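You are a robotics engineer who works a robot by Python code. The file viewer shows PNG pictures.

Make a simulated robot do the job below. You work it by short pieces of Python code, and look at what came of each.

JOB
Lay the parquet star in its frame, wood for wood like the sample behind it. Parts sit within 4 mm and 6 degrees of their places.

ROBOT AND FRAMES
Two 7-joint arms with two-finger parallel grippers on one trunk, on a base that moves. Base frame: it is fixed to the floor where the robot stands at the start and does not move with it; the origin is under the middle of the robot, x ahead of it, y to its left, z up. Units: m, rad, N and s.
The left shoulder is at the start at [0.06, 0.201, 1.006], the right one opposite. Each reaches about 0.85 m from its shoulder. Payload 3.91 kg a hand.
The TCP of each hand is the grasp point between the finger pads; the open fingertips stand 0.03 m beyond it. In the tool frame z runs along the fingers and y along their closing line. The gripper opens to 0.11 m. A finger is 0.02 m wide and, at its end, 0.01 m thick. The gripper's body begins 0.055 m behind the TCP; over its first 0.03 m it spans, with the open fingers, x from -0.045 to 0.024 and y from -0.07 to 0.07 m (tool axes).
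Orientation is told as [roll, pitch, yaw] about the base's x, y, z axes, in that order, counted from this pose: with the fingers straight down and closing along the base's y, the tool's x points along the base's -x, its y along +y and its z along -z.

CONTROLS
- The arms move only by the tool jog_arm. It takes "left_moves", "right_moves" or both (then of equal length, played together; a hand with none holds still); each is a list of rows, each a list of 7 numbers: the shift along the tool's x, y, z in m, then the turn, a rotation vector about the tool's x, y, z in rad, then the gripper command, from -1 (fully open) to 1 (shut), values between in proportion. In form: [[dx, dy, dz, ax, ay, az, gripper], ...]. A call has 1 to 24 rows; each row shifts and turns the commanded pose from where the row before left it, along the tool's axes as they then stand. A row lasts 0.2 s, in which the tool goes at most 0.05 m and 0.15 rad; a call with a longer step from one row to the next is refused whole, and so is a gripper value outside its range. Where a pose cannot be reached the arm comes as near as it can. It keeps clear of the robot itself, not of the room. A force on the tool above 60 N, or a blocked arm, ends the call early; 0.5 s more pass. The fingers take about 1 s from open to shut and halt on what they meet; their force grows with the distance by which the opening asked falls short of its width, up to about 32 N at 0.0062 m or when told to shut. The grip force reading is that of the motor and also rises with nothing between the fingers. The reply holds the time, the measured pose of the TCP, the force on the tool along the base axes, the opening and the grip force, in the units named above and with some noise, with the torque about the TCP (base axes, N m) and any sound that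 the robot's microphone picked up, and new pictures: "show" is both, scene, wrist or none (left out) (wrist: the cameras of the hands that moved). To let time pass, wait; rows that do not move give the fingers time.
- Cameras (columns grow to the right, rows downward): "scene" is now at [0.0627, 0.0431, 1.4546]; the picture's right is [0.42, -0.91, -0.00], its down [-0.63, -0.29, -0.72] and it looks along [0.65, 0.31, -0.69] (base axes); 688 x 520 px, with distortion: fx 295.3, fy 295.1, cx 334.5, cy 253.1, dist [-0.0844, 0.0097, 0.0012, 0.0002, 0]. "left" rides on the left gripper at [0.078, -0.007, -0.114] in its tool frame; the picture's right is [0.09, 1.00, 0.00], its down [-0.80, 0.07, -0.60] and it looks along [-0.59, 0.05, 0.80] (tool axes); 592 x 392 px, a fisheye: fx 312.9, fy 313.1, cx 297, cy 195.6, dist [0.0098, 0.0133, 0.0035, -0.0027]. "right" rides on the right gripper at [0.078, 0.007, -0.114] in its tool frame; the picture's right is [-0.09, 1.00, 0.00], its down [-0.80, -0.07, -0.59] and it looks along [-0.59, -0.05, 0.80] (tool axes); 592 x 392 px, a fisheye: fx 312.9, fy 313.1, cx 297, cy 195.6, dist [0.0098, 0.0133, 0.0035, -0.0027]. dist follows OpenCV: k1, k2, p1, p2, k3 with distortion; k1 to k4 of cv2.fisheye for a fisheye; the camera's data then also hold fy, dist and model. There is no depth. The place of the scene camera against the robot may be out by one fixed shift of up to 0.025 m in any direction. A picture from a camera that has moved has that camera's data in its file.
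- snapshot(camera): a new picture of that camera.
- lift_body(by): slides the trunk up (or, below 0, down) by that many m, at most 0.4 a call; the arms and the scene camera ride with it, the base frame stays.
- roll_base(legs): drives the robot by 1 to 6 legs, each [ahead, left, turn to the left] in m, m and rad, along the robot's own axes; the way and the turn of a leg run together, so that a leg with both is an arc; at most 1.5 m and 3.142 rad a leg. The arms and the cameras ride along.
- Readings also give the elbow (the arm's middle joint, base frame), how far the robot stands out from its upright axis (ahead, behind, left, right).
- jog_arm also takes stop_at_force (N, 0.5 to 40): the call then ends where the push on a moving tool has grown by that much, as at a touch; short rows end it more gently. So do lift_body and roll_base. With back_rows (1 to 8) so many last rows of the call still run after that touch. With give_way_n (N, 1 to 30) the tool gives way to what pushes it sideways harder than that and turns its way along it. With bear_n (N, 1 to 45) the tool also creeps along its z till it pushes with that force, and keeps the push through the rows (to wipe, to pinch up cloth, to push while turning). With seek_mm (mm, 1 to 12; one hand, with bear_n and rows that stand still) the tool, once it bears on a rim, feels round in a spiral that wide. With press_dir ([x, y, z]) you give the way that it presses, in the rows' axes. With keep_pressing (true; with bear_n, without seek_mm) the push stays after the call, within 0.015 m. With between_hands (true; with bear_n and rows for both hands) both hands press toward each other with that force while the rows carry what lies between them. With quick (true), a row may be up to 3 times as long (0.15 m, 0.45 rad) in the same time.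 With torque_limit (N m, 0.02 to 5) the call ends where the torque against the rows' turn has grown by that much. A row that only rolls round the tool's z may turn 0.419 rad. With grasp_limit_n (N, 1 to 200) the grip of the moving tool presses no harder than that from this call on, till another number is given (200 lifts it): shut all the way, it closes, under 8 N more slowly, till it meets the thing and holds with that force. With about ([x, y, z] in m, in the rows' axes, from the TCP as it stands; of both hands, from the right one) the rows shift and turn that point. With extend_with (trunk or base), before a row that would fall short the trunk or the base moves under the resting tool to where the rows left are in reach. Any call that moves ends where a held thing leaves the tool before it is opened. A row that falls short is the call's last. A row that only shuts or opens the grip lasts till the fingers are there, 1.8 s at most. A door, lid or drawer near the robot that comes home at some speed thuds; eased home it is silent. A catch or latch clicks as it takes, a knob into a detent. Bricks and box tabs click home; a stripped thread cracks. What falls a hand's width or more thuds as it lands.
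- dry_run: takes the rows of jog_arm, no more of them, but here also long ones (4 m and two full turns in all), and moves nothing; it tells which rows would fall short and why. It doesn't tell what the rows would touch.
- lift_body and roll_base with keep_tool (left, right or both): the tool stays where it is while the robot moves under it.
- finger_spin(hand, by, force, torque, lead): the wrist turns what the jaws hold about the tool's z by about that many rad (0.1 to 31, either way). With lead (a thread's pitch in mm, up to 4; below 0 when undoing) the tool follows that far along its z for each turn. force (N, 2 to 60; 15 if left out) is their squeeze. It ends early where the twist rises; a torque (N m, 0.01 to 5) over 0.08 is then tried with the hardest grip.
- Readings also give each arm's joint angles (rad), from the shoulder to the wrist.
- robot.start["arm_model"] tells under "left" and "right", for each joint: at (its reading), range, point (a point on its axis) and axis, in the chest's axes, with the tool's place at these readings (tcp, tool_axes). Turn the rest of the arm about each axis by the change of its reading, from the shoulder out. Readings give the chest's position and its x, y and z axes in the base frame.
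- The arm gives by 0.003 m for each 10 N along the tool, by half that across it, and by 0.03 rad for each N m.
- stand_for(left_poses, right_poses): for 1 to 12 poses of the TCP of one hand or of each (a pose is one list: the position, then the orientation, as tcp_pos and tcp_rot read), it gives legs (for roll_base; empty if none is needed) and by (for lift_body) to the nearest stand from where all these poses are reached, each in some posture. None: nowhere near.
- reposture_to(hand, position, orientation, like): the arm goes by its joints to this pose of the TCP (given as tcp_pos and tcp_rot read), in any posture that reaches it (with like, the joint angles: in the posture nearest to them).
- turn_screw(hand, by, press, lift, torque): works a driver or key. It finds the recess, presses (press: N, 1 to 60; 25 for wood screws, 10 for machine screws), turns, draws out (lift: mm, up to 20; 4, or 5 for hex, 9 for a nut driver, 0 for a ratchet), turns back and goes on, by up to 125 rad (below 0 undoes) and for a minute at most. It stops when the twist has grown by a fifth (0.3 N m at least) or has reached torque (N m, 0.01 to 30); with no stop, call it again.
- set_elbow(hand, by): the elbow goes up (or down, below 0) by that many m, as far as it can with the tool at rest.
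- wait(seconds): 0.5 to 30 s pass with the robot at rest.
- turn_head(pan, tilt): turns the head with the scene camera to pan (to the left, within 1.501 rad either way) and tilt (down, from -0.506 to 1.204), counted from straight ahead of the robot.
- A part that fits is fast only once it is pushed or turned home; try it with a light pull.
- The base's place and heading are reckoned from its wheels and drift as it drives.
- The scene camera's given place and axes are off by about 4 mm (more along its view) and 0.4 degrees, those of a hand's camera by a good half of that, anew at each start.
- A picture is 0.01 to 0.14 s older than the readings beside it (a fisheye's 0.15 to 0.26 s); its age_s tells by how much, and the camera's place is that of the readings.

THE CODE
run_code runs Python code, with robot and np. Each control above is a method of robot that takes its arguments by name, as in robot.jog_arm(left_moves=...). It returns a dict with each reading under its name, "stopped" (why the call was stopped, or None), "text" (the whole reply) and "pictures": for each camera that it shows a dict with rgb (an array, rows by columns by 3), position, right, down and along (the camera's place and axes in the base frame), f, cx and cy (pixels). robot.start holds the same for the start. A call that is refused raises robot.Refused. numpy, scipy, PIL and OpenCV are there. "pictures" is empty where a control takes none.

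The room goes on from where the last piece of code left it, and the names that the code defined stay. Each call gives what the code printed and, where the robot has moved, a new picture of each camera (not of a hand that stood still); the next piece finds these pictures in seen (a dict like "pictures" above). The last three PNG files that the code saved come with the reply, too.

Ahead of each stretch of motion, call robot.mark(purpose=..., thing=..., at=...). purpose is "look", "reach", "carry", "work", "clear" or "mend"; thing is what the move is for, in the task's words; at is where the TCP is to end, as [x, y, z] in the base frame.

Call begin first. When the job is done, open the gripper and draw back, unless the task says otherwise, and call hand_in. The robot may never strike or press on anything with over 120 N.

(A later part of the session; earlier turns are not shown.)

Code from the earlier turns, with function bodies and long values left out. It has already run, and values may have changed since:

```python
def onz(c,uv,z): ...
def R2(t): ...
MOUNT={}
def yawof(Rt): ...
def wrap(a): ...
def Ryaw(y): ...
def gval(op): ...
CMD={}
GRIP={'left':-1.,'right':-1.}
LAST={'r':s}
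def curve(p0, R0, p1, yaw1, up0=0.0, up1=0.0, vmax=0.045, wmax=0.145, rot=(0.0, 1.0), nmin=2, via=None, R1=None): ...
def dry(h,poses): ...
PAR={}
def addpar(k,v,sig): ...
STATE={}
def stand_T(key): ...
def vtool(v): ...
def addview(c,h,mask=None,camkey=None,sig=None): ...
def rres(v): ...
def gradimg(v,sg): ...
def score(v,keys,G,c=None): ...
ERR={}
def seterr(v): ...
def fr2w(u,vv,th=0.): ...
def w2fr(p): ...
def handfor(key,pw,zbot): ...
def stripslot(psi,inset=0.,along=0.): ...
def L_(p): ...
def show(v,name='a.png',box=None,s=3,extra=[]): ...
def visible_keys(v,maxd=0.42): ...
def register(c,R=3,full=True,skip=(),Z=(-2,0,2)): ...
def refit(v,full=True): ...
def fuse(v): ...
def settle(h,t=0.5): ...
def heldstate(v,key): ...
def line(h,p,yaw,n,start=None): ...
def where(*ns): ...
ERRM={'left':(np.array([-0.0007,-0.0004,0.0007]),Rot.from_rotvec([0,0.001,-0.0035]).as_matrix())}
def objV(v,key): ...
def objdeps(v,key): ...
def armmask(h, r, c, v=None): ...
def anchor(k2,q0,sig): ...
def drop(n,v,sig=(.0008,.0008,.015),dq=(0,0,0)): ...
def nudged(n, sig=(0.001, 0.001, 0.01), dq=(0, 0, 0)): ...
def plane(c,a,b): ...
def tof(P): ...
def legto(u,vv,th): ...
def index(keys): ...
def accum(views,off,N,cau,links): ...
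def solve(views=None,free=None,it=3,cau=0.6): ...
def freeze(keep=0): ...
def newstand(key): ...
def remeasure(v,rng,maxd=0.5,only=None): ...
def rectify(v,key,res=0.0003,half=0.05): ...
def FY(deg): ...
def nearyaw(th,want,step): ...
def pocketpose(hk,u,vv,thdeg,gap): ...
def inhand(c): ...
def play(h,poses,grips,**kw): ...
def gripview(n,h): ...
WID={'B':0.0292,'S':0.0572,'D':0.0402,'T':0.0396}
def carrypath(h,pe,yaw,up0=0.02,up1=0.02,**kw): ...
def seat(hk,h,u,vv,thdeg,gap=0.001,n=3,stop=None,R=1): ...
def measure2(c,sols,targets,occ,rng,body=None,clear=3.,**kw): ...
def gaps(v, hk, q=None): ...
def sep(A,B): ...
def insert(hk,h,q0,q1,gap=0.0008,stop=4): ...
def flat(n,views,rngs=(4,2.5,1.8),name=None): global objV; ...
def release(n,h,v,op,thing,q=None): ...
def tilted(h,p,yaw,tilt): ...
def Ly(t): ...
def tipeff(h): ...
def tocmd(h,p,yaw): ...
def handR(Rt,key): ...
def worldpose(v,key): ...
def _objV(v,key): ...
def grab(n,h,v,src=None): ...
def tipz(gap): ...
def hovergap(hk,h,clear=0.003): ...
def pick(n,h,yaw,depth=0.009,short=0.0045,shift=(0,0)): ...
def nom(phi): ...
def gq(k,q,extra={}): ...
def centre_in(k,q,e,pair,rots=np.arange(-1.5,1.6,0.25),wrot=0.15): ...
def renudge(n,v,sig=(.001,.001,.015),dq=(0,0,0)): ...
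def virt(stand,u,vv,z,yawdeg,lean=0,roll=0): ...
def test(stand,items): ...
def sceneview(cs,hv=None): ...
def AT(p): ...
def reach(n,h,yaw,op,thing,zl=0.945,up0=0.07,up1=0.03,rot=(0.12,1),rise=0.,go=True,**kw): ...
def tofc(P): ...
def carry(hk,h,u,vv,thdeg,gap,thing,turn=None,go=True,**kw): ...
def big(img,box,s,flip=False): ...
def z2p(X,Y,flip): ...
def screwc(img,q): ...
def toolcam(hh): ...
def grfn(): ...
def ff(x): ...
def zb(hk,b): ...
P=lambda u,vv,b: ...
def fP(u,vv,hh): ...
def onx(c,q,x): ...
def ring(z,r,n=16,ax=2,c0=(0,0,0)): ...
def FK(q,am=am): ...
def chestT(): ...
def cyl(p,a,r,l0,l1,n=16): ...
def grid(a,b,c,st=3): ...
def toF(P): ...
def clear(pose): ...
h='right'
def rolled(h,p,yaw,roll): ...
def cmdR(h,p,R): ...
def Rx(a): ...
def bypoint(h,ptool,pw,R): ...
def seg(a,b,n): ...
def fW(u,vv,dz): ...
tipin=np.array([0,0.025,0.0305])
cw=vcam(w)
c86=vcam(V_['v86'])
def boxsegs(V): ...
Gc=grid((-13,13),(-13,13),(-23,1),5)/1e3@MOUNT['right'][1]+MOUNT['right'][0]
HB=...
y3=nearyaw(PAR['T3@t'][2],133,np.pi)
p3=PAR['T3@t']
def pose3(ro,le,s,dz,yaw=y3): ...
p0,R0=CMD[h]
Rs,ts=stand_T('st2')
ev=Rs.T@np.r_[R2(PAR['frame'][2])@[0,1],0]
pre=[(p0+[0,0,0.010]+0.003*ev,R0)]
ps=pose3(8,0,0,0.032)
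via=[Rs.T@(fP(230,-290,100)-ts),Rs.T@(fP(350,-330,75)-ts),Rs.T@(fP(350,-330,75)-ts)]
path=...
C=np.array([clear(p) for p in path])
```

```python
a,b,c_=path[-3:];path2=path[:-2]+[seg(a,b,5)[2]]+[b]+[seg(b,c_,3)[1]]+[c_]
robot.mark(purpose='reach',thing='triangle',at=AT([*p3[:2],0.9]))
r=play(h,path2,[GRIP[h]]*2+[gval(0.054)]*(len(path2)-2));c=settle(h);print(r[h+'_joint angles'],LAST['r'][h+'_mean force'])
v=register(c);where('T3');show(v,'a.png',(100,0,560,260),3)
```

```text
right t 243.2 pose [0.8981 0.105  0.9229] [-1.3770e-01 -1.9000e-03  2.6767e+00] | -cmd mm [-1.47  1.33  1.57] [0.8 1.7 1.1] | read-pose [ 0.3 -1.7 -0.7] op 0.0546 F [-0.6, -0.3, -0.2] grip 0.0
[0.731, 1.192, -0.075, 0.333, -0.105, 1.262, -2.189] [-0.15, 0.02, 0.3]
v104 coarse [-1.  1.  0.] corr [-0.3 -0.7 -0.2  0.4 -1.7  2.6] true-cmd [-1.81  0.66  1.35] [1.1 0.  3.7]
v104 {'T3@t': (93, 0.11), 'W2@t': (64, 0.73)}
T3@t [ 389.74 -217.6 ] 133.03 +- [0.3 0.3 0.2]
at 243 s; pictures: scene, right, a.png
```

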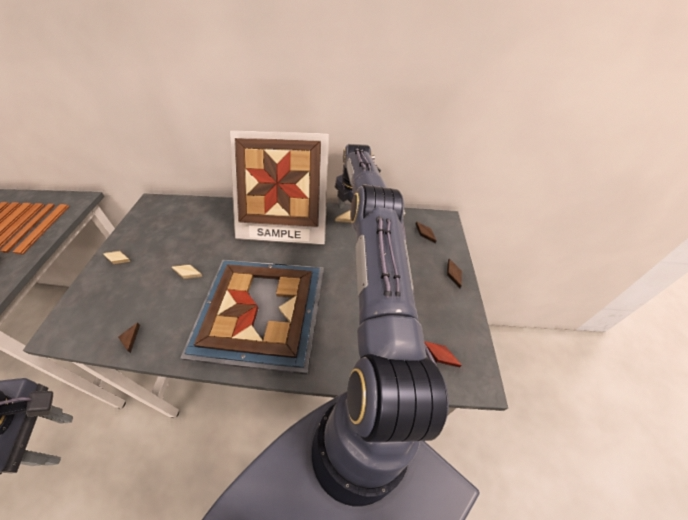

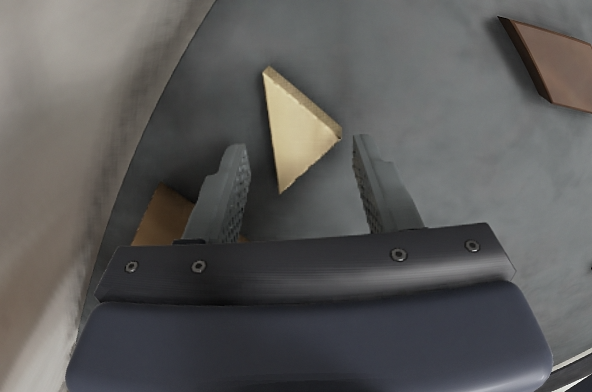

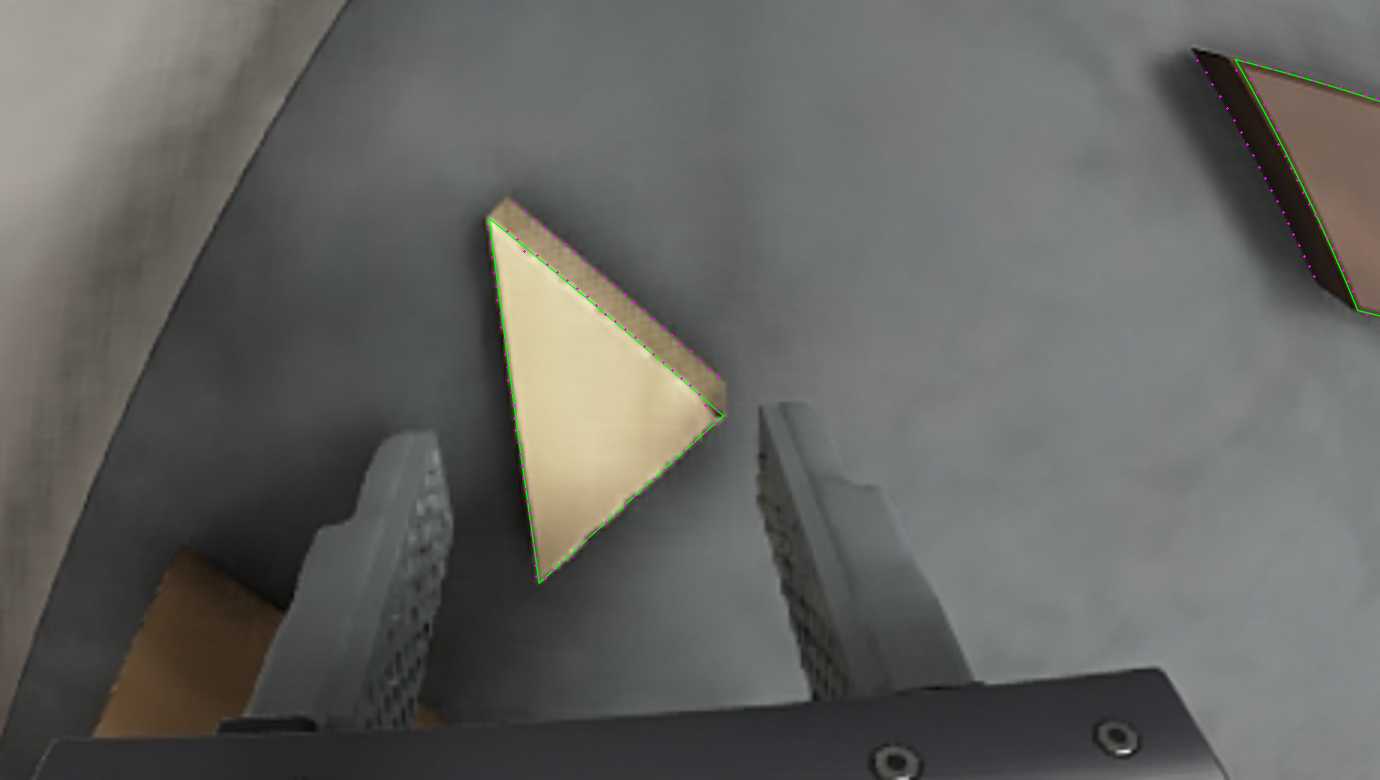

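```python
p3=PAR['T3@t'].copy();y3=nearyaw(p3[2],133,np.pi)
def pose3(ro,le,s,dz):
    R=Ryaw(y3)@Ly(np.radians(le))@Rx(np.radians(ro));e=R2(y3)@[0,1]
    return bypoint(h,np.array([0,0,0.0305]),np.r_[p3[:2]+s*e,PAR['z'][0]+dz],R)
path=[pose3(*a) for a in ((8,0,0,.018),(8,0,0.0005,.0095),(7.5,0,.003,.0080),(6.5,0,.009,.0075),(5,0,.017,.0072),(3.3,0,.026,.007),(1.5,0,.035,.007),(0,0,.041,.0069))]
print(dry(h,path)['text'],np.array([clear(p) for p in path]).min(0))
robot.mark(purpose='work',thing='triangle',at=L_(path[-1][0]))
r=play(h,path,GRIP[h]);c=settle(h);print(r[h+'_joint angles'],LAST['r'][h+'_mean force'])
e=R2(y3)@[0,1];addpar('T3@tt',np.r_[p3[:2]+0.0337*e,p3[2]],[.004,.004,.08]);STATE['T3']='T3@tt'
v=addview(c,h);fuse(v);Gd=gradimg(v,1.2);best=[];q0=PAR['T3@tt'].copy()
for dx in np.arange(-4,4.1,1):
    for dy in np.arange(-4,4.1,1):
        for a in (-.06,-.03,0,.03,.06):
            PAR['T3@tt'][:]=q0+[dx/1e3,dy/1e3,a];best.append((score(v,['T3@tt'],Gd),dx,dy,a))
best.sort(reverse=True);print(best[0]);PAR['T3@tt'][:]=q0+[best[0][1]/1e3,best[0][2]/1e3,best[0][3]]
for rng in (3,2): remeasure(v,rng);solve([v],[v['id'],'T3@tt'],cau=rng/2.5,it=2)
refit(v);seterr(v);rres(v);where('T3');pt,Rt=vtool(v);print('part in tool',np.round(Rt.T@(np.r_[PAR['T3@tt'][:2],PAR['z'][0]+PAR['z'][1]]-pt)*1e3,1),np.degrees(wrap(PAR['T3@tt'][2]-yawof(Rt)[2])),yawof(Rt))
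show(v,'a.png',(100,0,560,260),3)
```

```text
every row is in reach [26. 45. 45. 24.]
right t 245.9 pose [0.8817 0.0698 0.9   ] [1.8000e-03 1.2000e-03 2.6751e+00] | -cmd mm [-2.17  0.64  3.19] [-1.1 -0.2  2.3] | read-pose [ 0.5  0.  -1.5] op 0.0542 F [-0.4, 1.2, 0.3] grip 0.2
[0.737, 1.173, -0.119, 0.442, -0.148, 1.283, -2.173] [-0.06, -0.11, 0.21]
(np.float64(149.9505243952429), np.float64(0.0), np.float64(-1.0), 0)
v105 {'T3@tt': (85, 0.06), 'W2@t': (73, 0.47), 'R3@t': (15, 0.09)}
T3@tt [ 364.97 -241.05] 133.17 +- [0.36 0.39 0.18]
part in tool [ 0.3 -7.  22.7] 0.13090060093582181 [1.31378071e-03 3.01377989e-03 2.72677542e+00]
at 246 s; pictures: scene, right, a.png
```

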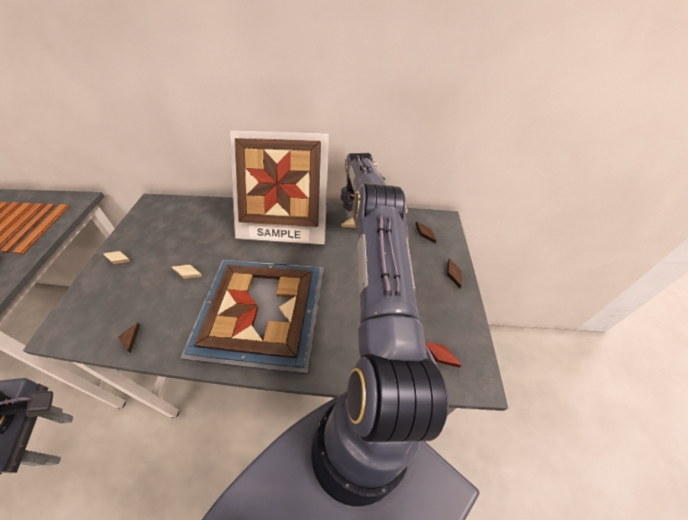

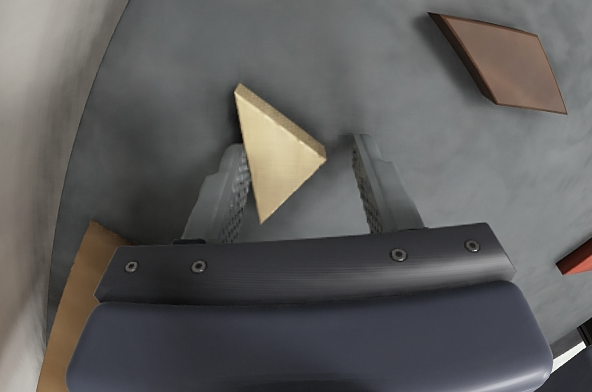

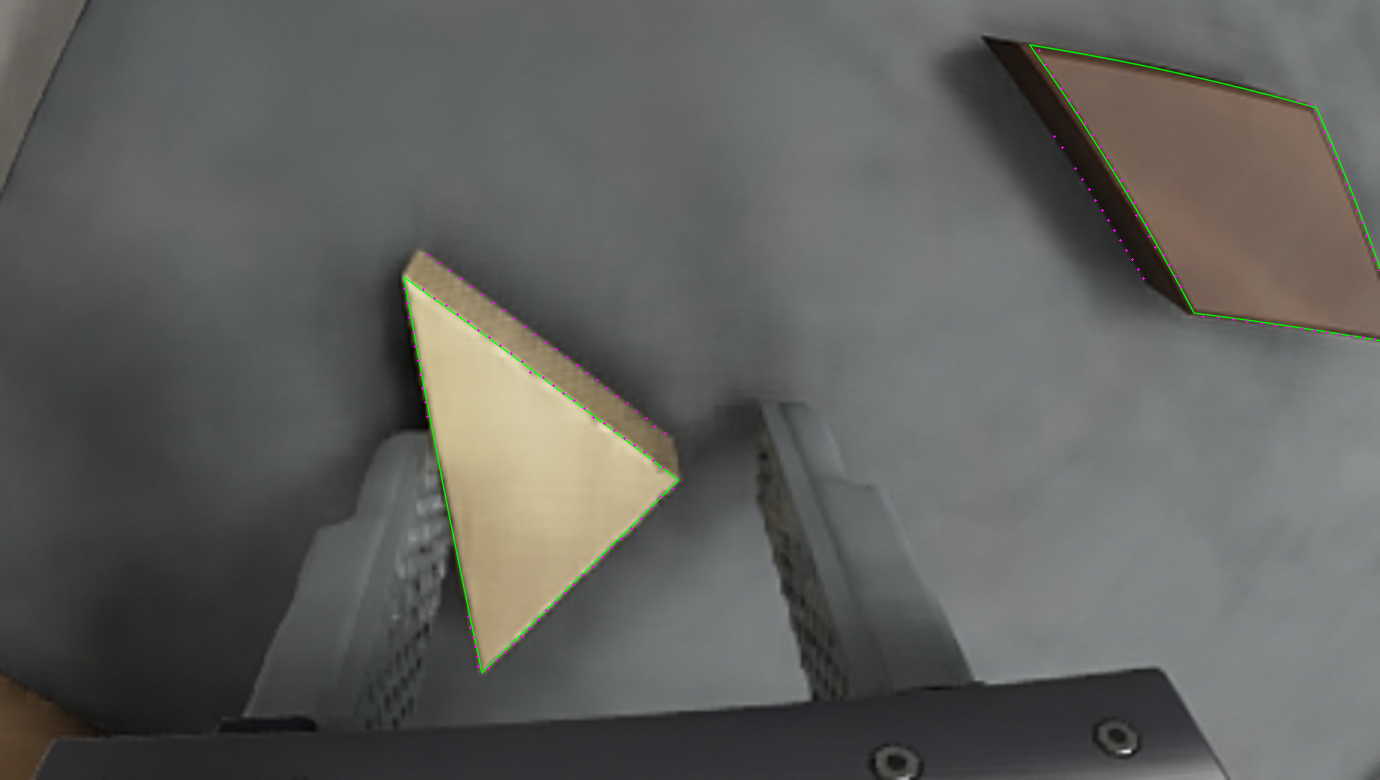

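```python
robot.mark(purpose='reach',thing='triangle',at=L_(CMD[h][0]))
pn=(CMD[h][0]-[0,0,0.0007],CMD[h][1])
r=play(h,[pn,pn],[GRIP[h],gval(WID['T']-0.0045)],grasp_limit_n=200)
v,hk=gripview('T3',h);show(v,'b.png',(150,40,442,240),3)
HB0=HB.copy();HB=np.vstack([HB0,grid((-41,41),(-21,21),(21,38),6)/1e3])
via=[Rs.T@(fP(270,-300,85)-ts),Rs.T@(fP(190,-220,95)-ts)]
path=carry(hk,h,0.076,0,90,hovergap(hk,h,0.004),'triangle',up0=0.003,up1=0.015,via=via,go=False)
print(np.array([clear(p) for p in path]).T)
```

```text
right t 246.8 pose [0.8819 0.0699 0.8993] [ 4.1000e-03 -5.0000e-04  2.6733e+00] | -cmd mm [-1.99  0.71  3.21] [-2.4  2.4  0.5] | read-pose [ 0.6  0.1 -1.3] op 0.0392 F [-0.8, -0.6, 1.3] grip 23.7
true-cmd [-1.66  0.18  2.05] [-1.   0.5  1.6]
v106 {'T3@h': (78, 0.08), 'W2@t': (80, 0.26), 'R3@t': (15, 0.07)}
T3@h x,y mm [-0.23 -0.23] deg 0.15 depth 8.84 tilt [-1.7 -0.9]
19 every row is in reach
[[ 361.  361.  361.  346.  313.  282.  253.  226.  202.  179.  158.  137.
   118.  100.   83.   77.   77.   77.   77.]
 [-247. -247. -247. -251. -249. -237. -220. -199. -176. -151. -124.  -97.
   -69.  -40.  -10.    0.    0.    0.    0.]
 [  39.   48.   61.   67.   73.   79.   83.   87.   91.   94.   96.   98.
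   100.  101.   99.   91.   79.   71.   67.]]
[[ 31.  28.  26.  29.  28.  32.  36.  28.  35.  48.  66.  87. 106. 125.
  142. 146. 141. 139. 138.]
 [ 58.  58.  58.  62.  67.  73.  81.  89. 100. 115. 133. 152. 169. 185.
  199. 200. 194. 190. 188.]
 [ 52.  54.  56.  67.  84.  99. 111. 123. 137. 154. 172. 191. 208. 224.
  238. 239. 233. 230. 228.]
 [ 38.  38.  38.  54.  92. 130. 158. 184. 209. 232. 254. 275. 296. 315.
  333. 338. 338. 338. 338.]]
at 247 s; pictures: scene, right, b.png
```

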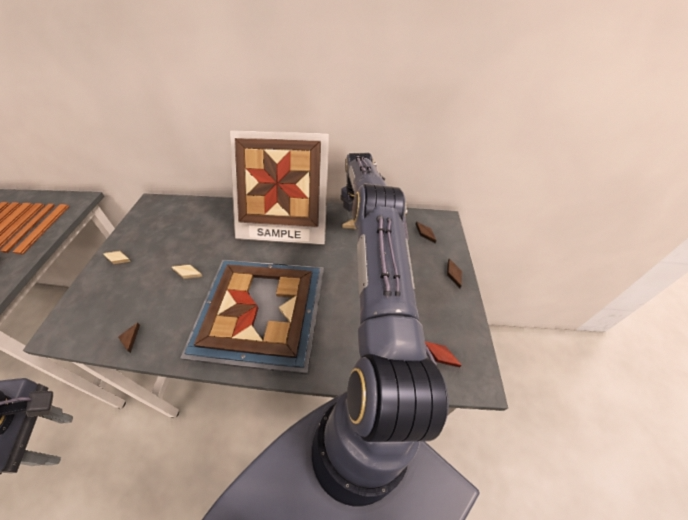

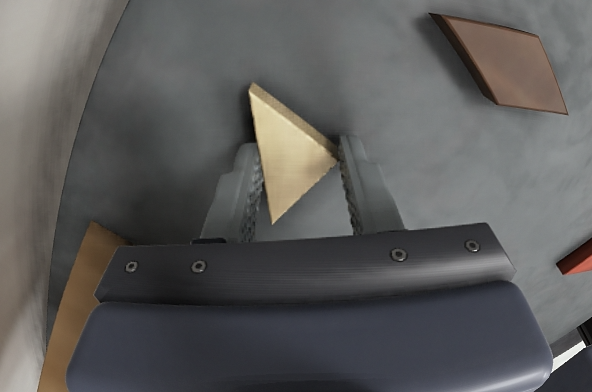

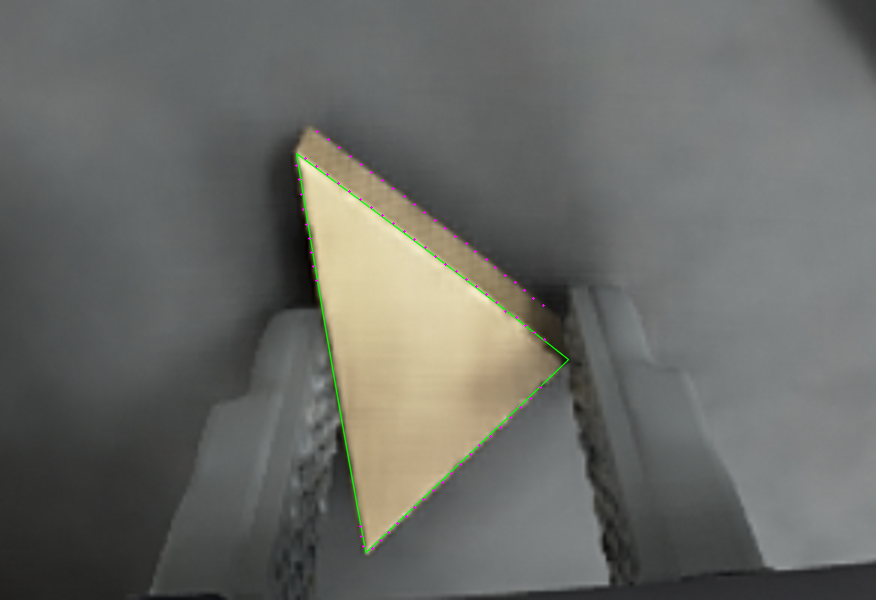

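```python
v=carry(hk,h,0.076,0,90,hovergap(hk,h,0.004),'triangle',up0=0.003,up1=0.015,via=via)
HB=HB0
print(gaps(v,hk));where('S2','S4','B3','T4','B4');show(v,'a.png',(100,0,560,260),3)
```

```text
19 every row is in reach
right t 251.9 pose [0.5306 0.2025 0.9316] [ 3.1000e-03 -8.0000e-04  1.9248e+00] | -cmd mm [-1.3   0.08  3.82] [1.7 1.9 0.7] | read-pose [-0.5 -1.2 -0.9] op 0.0392 F [-1.3, 0.1, 0.7] grip 19.1
[0.08, 0.15, -0.2] [0.0, 0.0, 0.0] [-0.086, 0.838, -0.356, 1.524, -0.119, 0.761, -0.744]
v107 coarse [0. 1. 0.] corr [-0.8 -0.6 -0.9  0.7  0.5  1.1] true-cmd [-2.11 -0.48  2.93] [2.4 2.5 1.8]
v107 {'rim0': (43, 0.24), 'rim1': (2, 0.12), 'rim2': (41, 0.02), 'S1@ff': (43, 0.1), 'B1@fff': (2, 0.14), 'R1@f': (17, 0.13), 'T1@fff': (40, 0.17), 'B2@f': (59, 0.15), 'T3@h': (66, 0.18), 'T4@ff': (25, 0.17), 'S4@f': (40, 0.11), 'B3@f': (36, 0.06), 'S2@f': (14, 0.2), 'S3@ff': (5, 0.18), 'R2@f': (34, 0.18), 'scr0': (12, 0.27)}
held in frame: u,v mm [75.31  0.41] deg 90.15 bottom over floor 20.61 tilt mrad [ 1.3 -2.7]
tips over tops 11.68
{'S4': 2.42, 'B3': 4.59, 'S2': 1.48}
S2@f [70.88 70.59] 89.99 +- [0.16 0.16 0.11]
S4@f [ 70.69 -70.66] 0.1 +- [0.17 0.18 0.17]
B3@f [114.59  -0.91] 89.98 +- [0.17 0.2  0.04]
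T4@ff [ -0.08 -79.48] -0.07 +- [0.18 0.18 0.24]
B4@ff [   1.86 -114.75] 0.07 +- [0.81 0.39 0.12]
at 252 s; pictures: scene, right, a.png
```

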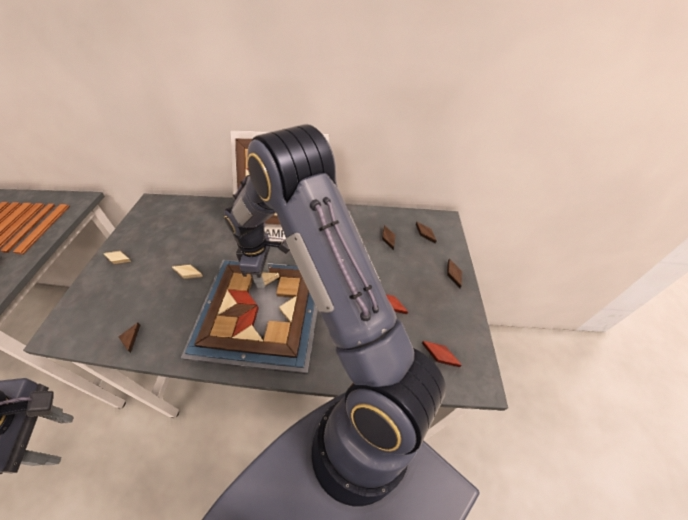

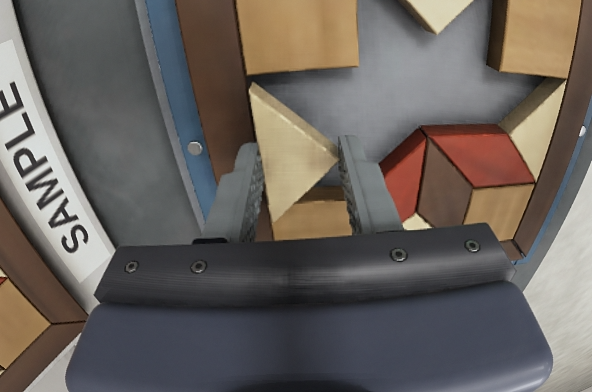

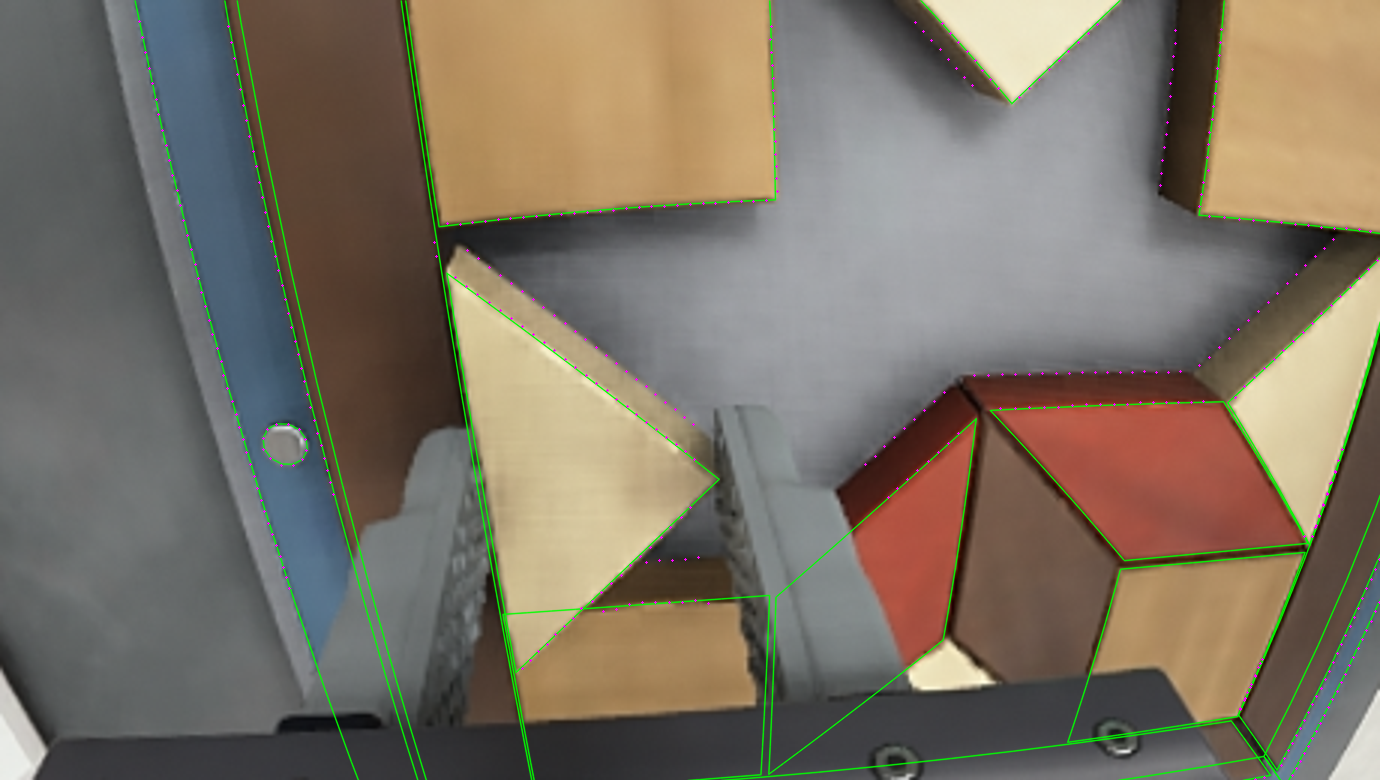

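```python
print(gaps(v,hk,(0.0792,-.0005,90)))
v=insert(hk,h,(0.0768,-.0002,90),(0.0792,-.0005,90),gap=0.001)
show(v,'a.png',(100,0,560,260),3)
```

```text
{'S4': 1.45, 'B3': 0.81, 'S2': 2.43}
right t 254.1 pose [0.5349 0.2037 0.9204] [-3.8000e-03  8.0000e-04  1.9245e+00] | -cmd mm [-0.86  0.78  3.22] [ 3.  -1.7  3. ] | read-pose [-0.9 -1.2 -1.8] op 0.0392 F [0.1, -0.1, -0.4] grip 19.8
F u,v,z [-0.12  0.06] -0.28 [0.07, 0.01, -0.01]
v108 coarse [0. 0. 1.] corr [-1.1 -0.7 -1.2  1.   2.9  0.2] true-cmd [-1.91  0.11  1.98] [4.1 1.2 3.2]
v108 {'rim0': (43, 0.08), 'rim1': (3, 0.07), 'rim2': (33, 0.06), 'S1@ff': (46, 0.1), 'B1@fff': (3, 0.05), 'R1@f': (21, 0.11), 'T1@fff': (43, 0.13), 'B2@f': (50, 0.11), 'T3@h': (74, 0.11), 'T4@ff': (29, 0.13), 'S4@f': (43, 0.1), 'B3@f': (34, 0.1), 'S2@f': (22, 0.15), 'S3@ff': (5, 0.17), 'R2@f': (35, 0.15), 'scr0': (12, 0.26)}
held in frame: u,v mm [ 7.955e+01 -1.000e-02] deg 90.09 bottom over floor 9.07 tilt mrad [-3.3 -2.3]
tips over tops 0.05 {'S4': 1.94, 'B3': 0.4, 'S2': 1.92}
at 254 s; pictures: scene, right, a.png
```

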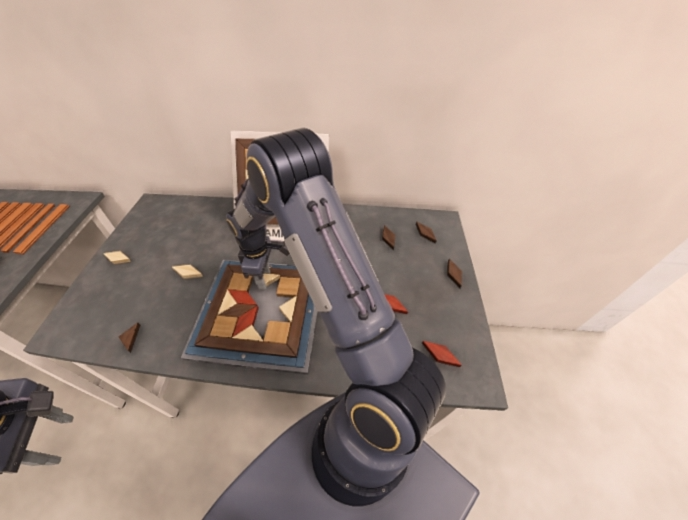

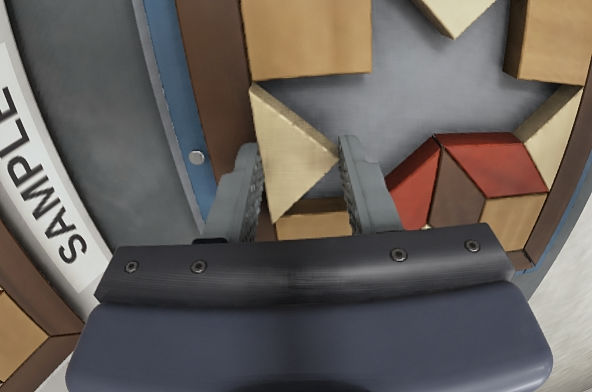

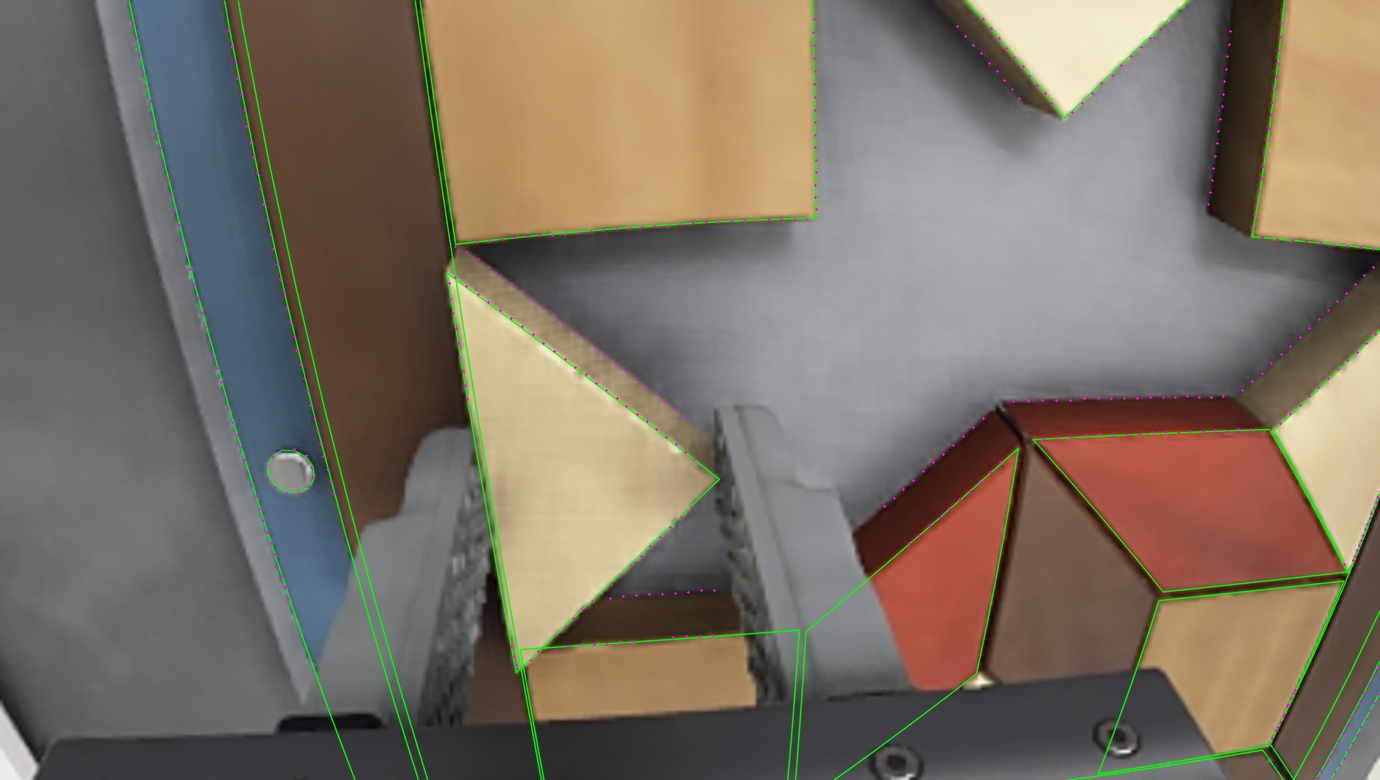

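```python
v=release('T3',h,v,0.05,'triangle')
flat('T3',[v]);show(v,'a.png',(100,0,560,260),3)
```

```text
right t 255.3 pose [0.5335 0.2027 0.9197] [-3.2000e-03  1.5000e-03  1.9258e+00] | -cmd mm [-2.28 -0.14  2.57] [ 2.2 -1.4  4.3] | read-pose [ 0.2  0.3 -0.9] op 0.0504 F [-0.1, -0.2, -0.3] grip 0.0
v109 {'rim0': (39, 0.12), 'rim1': (3, 0.04), 'rim2': (33, 0.05), 'S1@ff': (46, 0.08), 'B1@fff': (3, 0.05), 'R1@f': (15, 0.12), 'T1@fff': (42, 0.1), 'B2@f': (50, 0.13), 'T3@f': (46, 0.71), 'T4@ff': (28, 0.14), 'S4@f': (43, 0.09), 'B3@f': (48, 0.06), 'S2@f': (30, 0.15), 'S3@ff': (5, 0.13), 'R2@f': (35, 0.18), 'scr0': (12, 0.22)}
T3@f [78.33 -1.97] 93.87 +- [0.27 0.24 0.31]
T3 shift [ -1.4  -5.1 -36.5  13.3  -8.5  21.6] +- [ 0.3  0.5 11.6  1.4 31.2 38.2] corner heights [13.2 12.5 13.7]
at 255 s; pictures: scene, right, a.png
```

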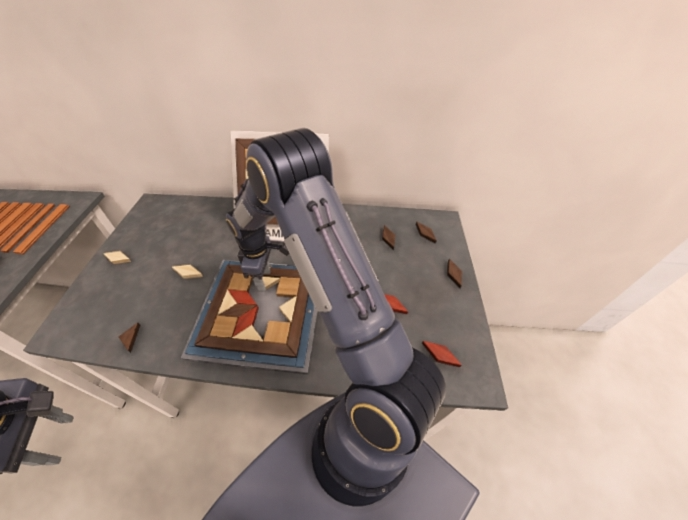

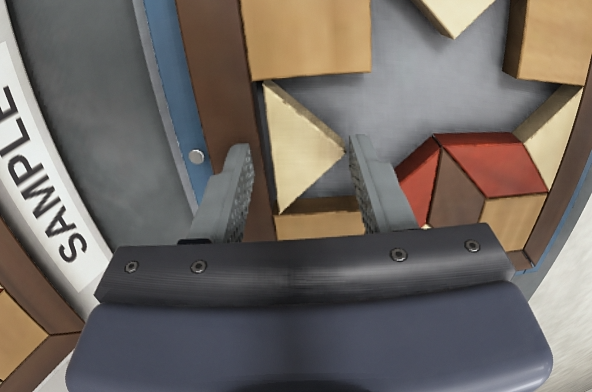

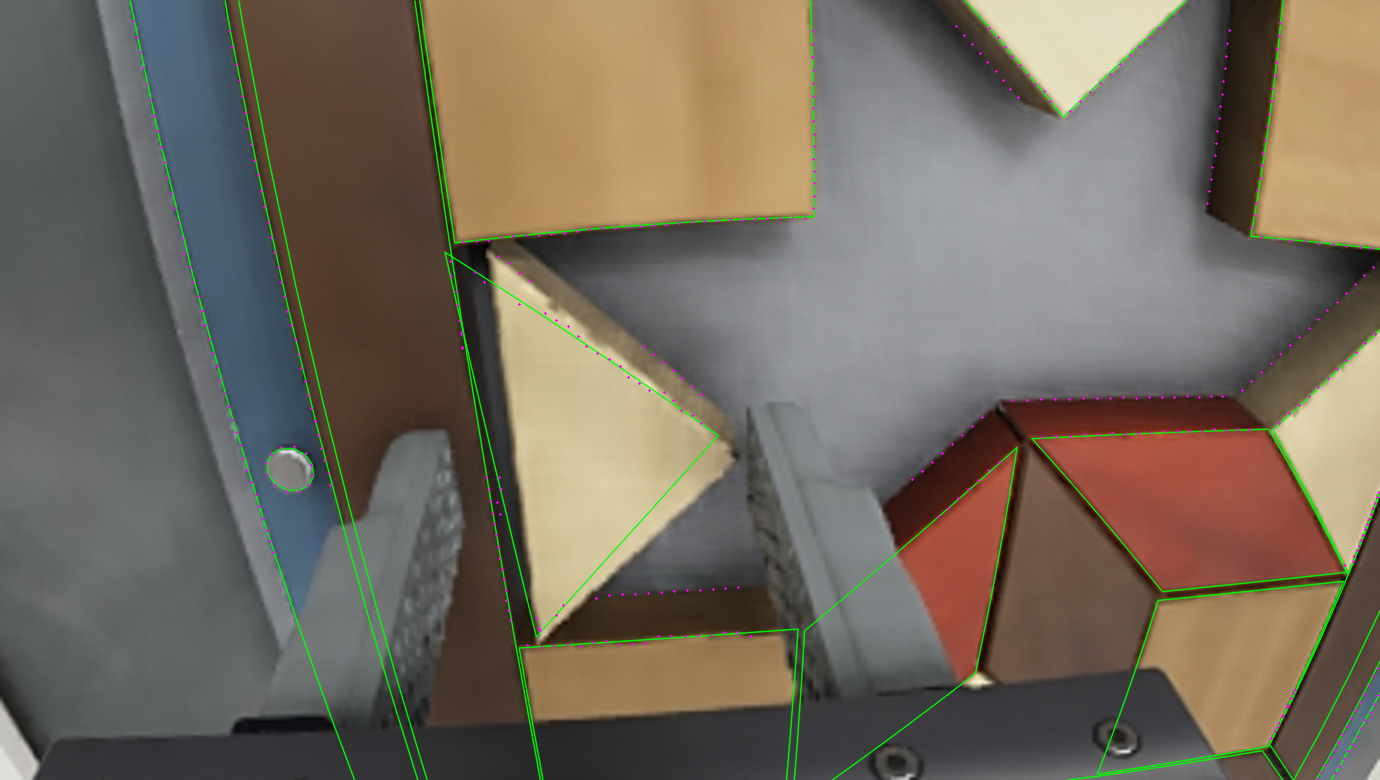

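```python
k2=STATE['T3'];PAR[k2][:]=fr2w(0.0752,0,np.pi/2)
for rng in (3,2,1.6): remeasure(v,rng,only=[k2]);solve([v],[k2],cau=1,it=2)
remeasure(v,1.6);refit(v);seterr(v);rres(v);where('T3');flat('T3',[v])
show(v,'b.png',(200,40,400,240),4)
apex=toF(objV(v,k2)[2])[0];pt,Rt=vtool(v);print('inner tip now',toF(pt+Rt@tipin),'apex',apex)
assert 53.5<apex[0]<57 and abs(apex[1])<2
R=Ryaw(FY(90))@Rx(np.radians(8))
A=bypoint(h,tipin,fW(apex[0]/1e3-0.003,0,-0.0048),R);B=bypoint(h,tipin,fW(0.0594,0,-0.0048),R)
robot.mark(purpose='mend',thing='triangle',at=L_(B[0]))
p0=CMD[h];path=seg(p0,A,2);path[0]=(path[0][0]+[0,0,0.001],path[0][1])
path+=seg(A,B,2);print(dry(h,path)['text'])
r=play(h,path,GRIP[h],stop_at_force=2.5)
c=settle(h);f=LAST['r'][h+'_mean force'];print('F u,v,z',np.round(R2(-PAR['frame'][2]+PAR['st2'][5])@f[:2],2),f[2])
nudged('T3',(.0015,.001,.02),(0.0594-apex[0]/1e3,0,0))
v=register(c,R=1,Z=(-1,0,1));where('T3','B3');pt,Rt=vtool(v);print('inner tip now',toF(pt+Rt@tipin));show(v,'a.png',(100,0,560,260),3)
```

```text
v109 {'rim0': (39, 0.12), 'rim1': (3, 0.05), 'rim2': (33, 0.05), 'S1@ff': (46, 0.08), 'B1@fff': (3, 0.05), 'R1@f': (15, 0.13), 'T1@fff': (42, 0.1), 'B2@f': (50, 0.13), 'T3@f': (95, 0.12), 'T4@ff': (28, 0.13), 'S4@f': (42, 0.08), 'B3@f': (65, 0.09), 'S2@f': (28, 0.13), 'S3@ff': (5, 0.13), 'R2@f': (35, 0.19), 'scr0': (12, 0.23)}
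T3@f [74.49  0.82] 89.03 +- [0.19 0.2  0.2 ]
T3 shift [ 0.1  0.3  2.8 -0.7 12.1 10.9] +- [ 0.2  0.3  6.2  0.8 21.4 26.4] corner heights [-1.4 -0.4 -0.4]
inner tip now [[54.19695249  0.48041519 28.1382636 ]] apex [54.47374     1.15963035 27.33650675]
every row is in reach
right t 257.0 pose [0.5344 0.2038 0.9177] [-0.1361  0.0066  1.9245] | -cmd mm [-2.23  1.13  2.84] [-4.  -0.4  2.9] | read-pose [ 0.4 -2.5 -1.3] op 0.0504 F [-0.3, -0.5, -0.3] grip 0.1
F u,v,z [-0.04  0.06] -0.27
v110 coarse [0. 0. 1.] corr [-0.5 -1.7 -1.   0.2 -0.1  0.8] true-cmd [-2.69 -0.55  1.81] [-3.9 -0.5  3.6]
v110 {'rim0': (34, 0.11), 'rim1': (4, 0.04), 'rim2': (19, 0.04), 'S1@ff': (49, 0.09), 'B1@fff': (3, 0.09), 'R1@f': (18, 0.15), 'T1@fff': (33, 0.18), 'B2@f': (35, 0.12), 'T3@ff': (67, 0.13), 'T4@ff': (36, 0.13), 'S4@f': (45, 0.08), 'B3@f': (37, 0.05), 'S2@f': (29, 0.18), 'S3@ff': (5, 0.14), 'R2@f': (39, 0.15), 'scr0': (12, 0.29)}
T3@ff [78.7  0.6] 89.03 +- [0.19 0.21 0.24]
B3@f [114.59  -0.91] 89.98 +- [0.16 0.2  0.03]
inner tip now [[58.54043921 -0.72435871 22.27099834]]
at 257 s; pictures: scene, right, b.png, a.png
```

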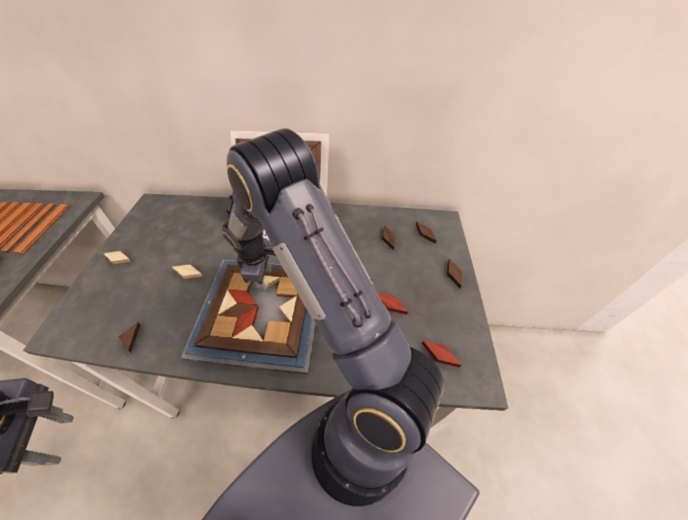

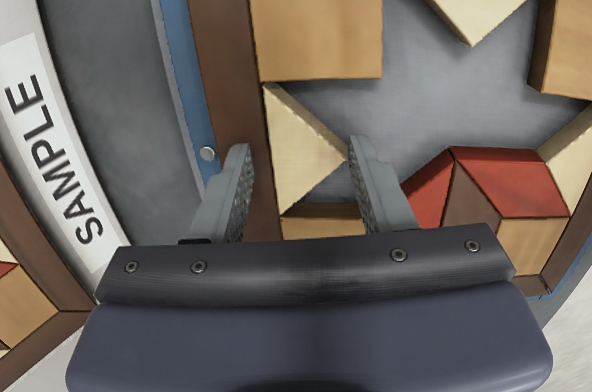

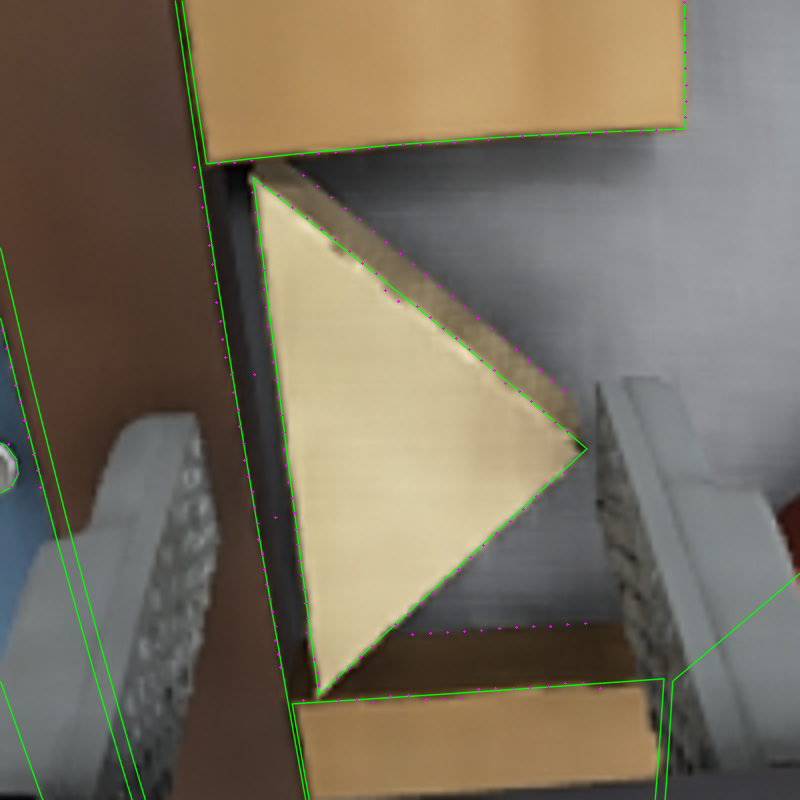

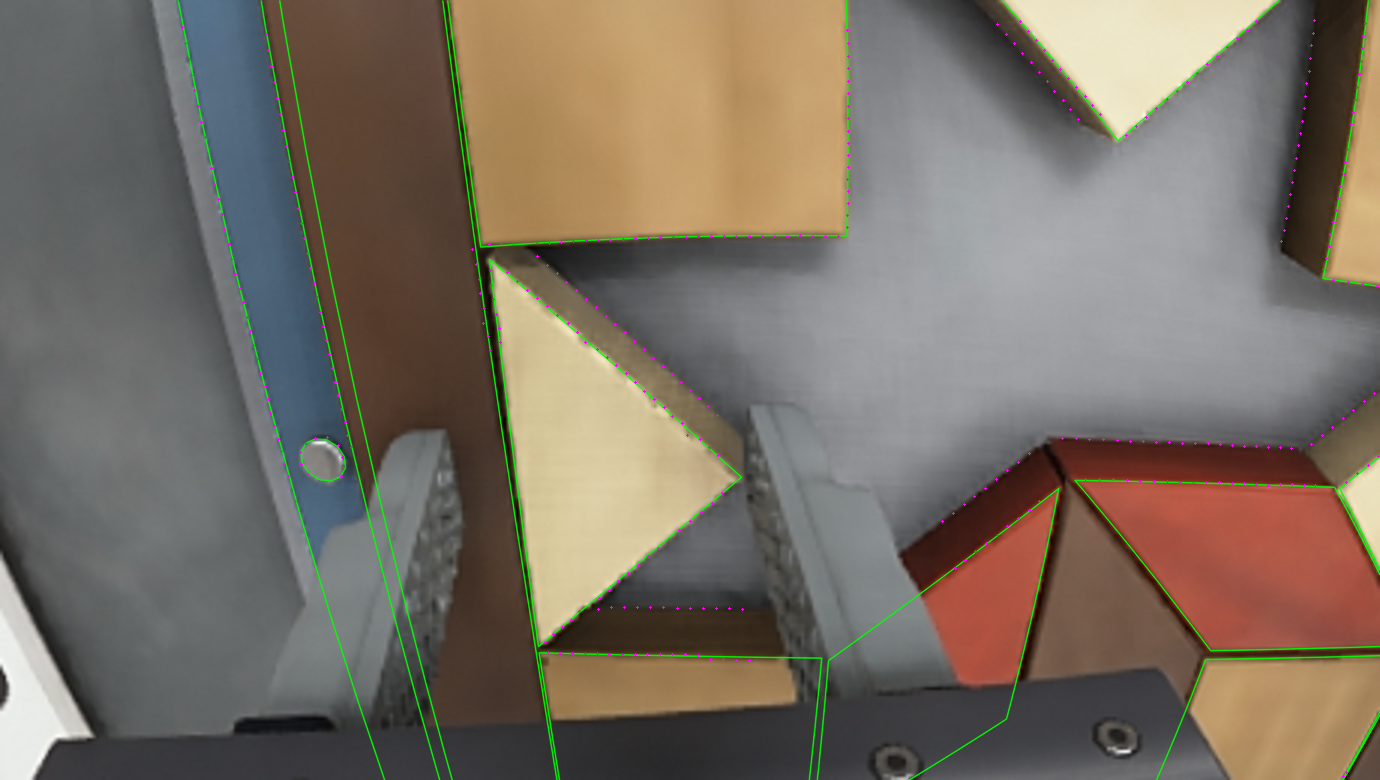

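```python
for ph in (202.5,247.5,292.5,337.5,22.5): print(ph,gq('D',nom(ph)))
R=Ryaw(FY(90))@Rx(np.radians(8))
B=bypoint(h,tipin,fW(0.0599,-0.0022,-0.0050),R)
r=play(h,seg(CMD[h],B,2),GRIP[h],stop_at_force=2.5)
c=settle(h);f=LAST['r'][h+'_mean force'];print('F u,v,z',np.round(R2(-PAR['frame'][2]+PAR['st2'][5])@f[:2],2),f[2])
nudged('T3',(.001,.001,.02),(0.001,-0.001,0.01))
v=register(c,R=1,Z=(-1,0,1));where('T3','B3');pt,Rt=vtool(v);print('inner tip now',toF(pt+Rt@tipin));show(v,'a.png',(100,0,560,260),3)
for ph in (337.5,22.5): print(ph,gq('D',nom(ph)))
```

```text
202.5 {'S1': 0.43, 'R1': 2.53, 'W1': 1.87, 'T1': 0.88, 'B2': 2.19, 'R2': -0.22}
247.5 {'S1': 1.7, 'R1': 1.74, 'W1': 1.85, 'T4': 1.32, 'B4': 2.37, 'R2': 1.8}
292.5 {'R1': 2.8, 'W1': 1.08, 'T4': 1.56, 'S4': 1.44, 'B4': 2.27, 'R2': 2.07}
337.5 {'R1': 2.53, 'W1': 1.87, 'T3': 0.65, 'S4': 1.4, 'B3': 2.15, 'R2': 1.4}
22.5 {'R1': 1.05, 'W1': 1.85, 'T3': 0.28, 'B3': 2.18, 'S2': 1.43, 'R2': 2.02}
right t 258.3 pose [0.5348 0.2022 0.9165] [-1.428e-01 -1.200e-03  1.925e+00] | -cmd mm [-3.63  0.66  1.33] [-1.6 -3.1  3. ] | read-pose [ 1.2 -1.8 -1.2] op 0.0506 F [0.1, -0.3, -0.1] grip 0.4
F u,v,z [-1.02 -0.4 ] 0.17
v111 coarse [0. 0. 1.] corr [ 0.6 -1.2 -0.2  0.1  0.8  0.6] true-cmd [-3.04 -0.53  1.17] [-1.5 -2.3  3.6]
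v111 {'rim0': (33, 0.12), 'rim1': (4, 0.07), 'rim2': (19, 0.04), 'S1@ff': (50, 0.07), 'B1@fff': (3, 0.06), 'R1@f': (18, 0.14), 'T1@fff': (32, 0.14), 'B2@f': (34, 0.11), 'T3@fff': (61, 0.07), 'T4@ff': (39, 0.18), 'S4@f': (46, 0.11), 'B3@f': (30, 0.1), 'S2@f': (28, 0.28), 'S3@ff': (4, 0.07), 'R2@f': (39, 0.17), 'scr0': (10, 0.29)}
T3@fff [79.58  0.49] 89.97 +- [0.2  0.21 0.29]
B3@f [114.6   -0.92] 89.99 +- [0.16 0.2  0.03]
inner tip now [[59.63892083 -1.99311698 21.80235692]]
337.5 {'R1': 2.52, 'W1': 1.87, 'T3': 1.89, 'S4': 1.43, 'B3': 2.17, 'R2': 1.41}
22.5 {'R1': 1.04, 'W1': 1.85, 'T3': 1.21, 'B3': 2.19, 'S2': 1.42, 'R2': 2.03}
at 258 s; pictures: scene, a.png
```

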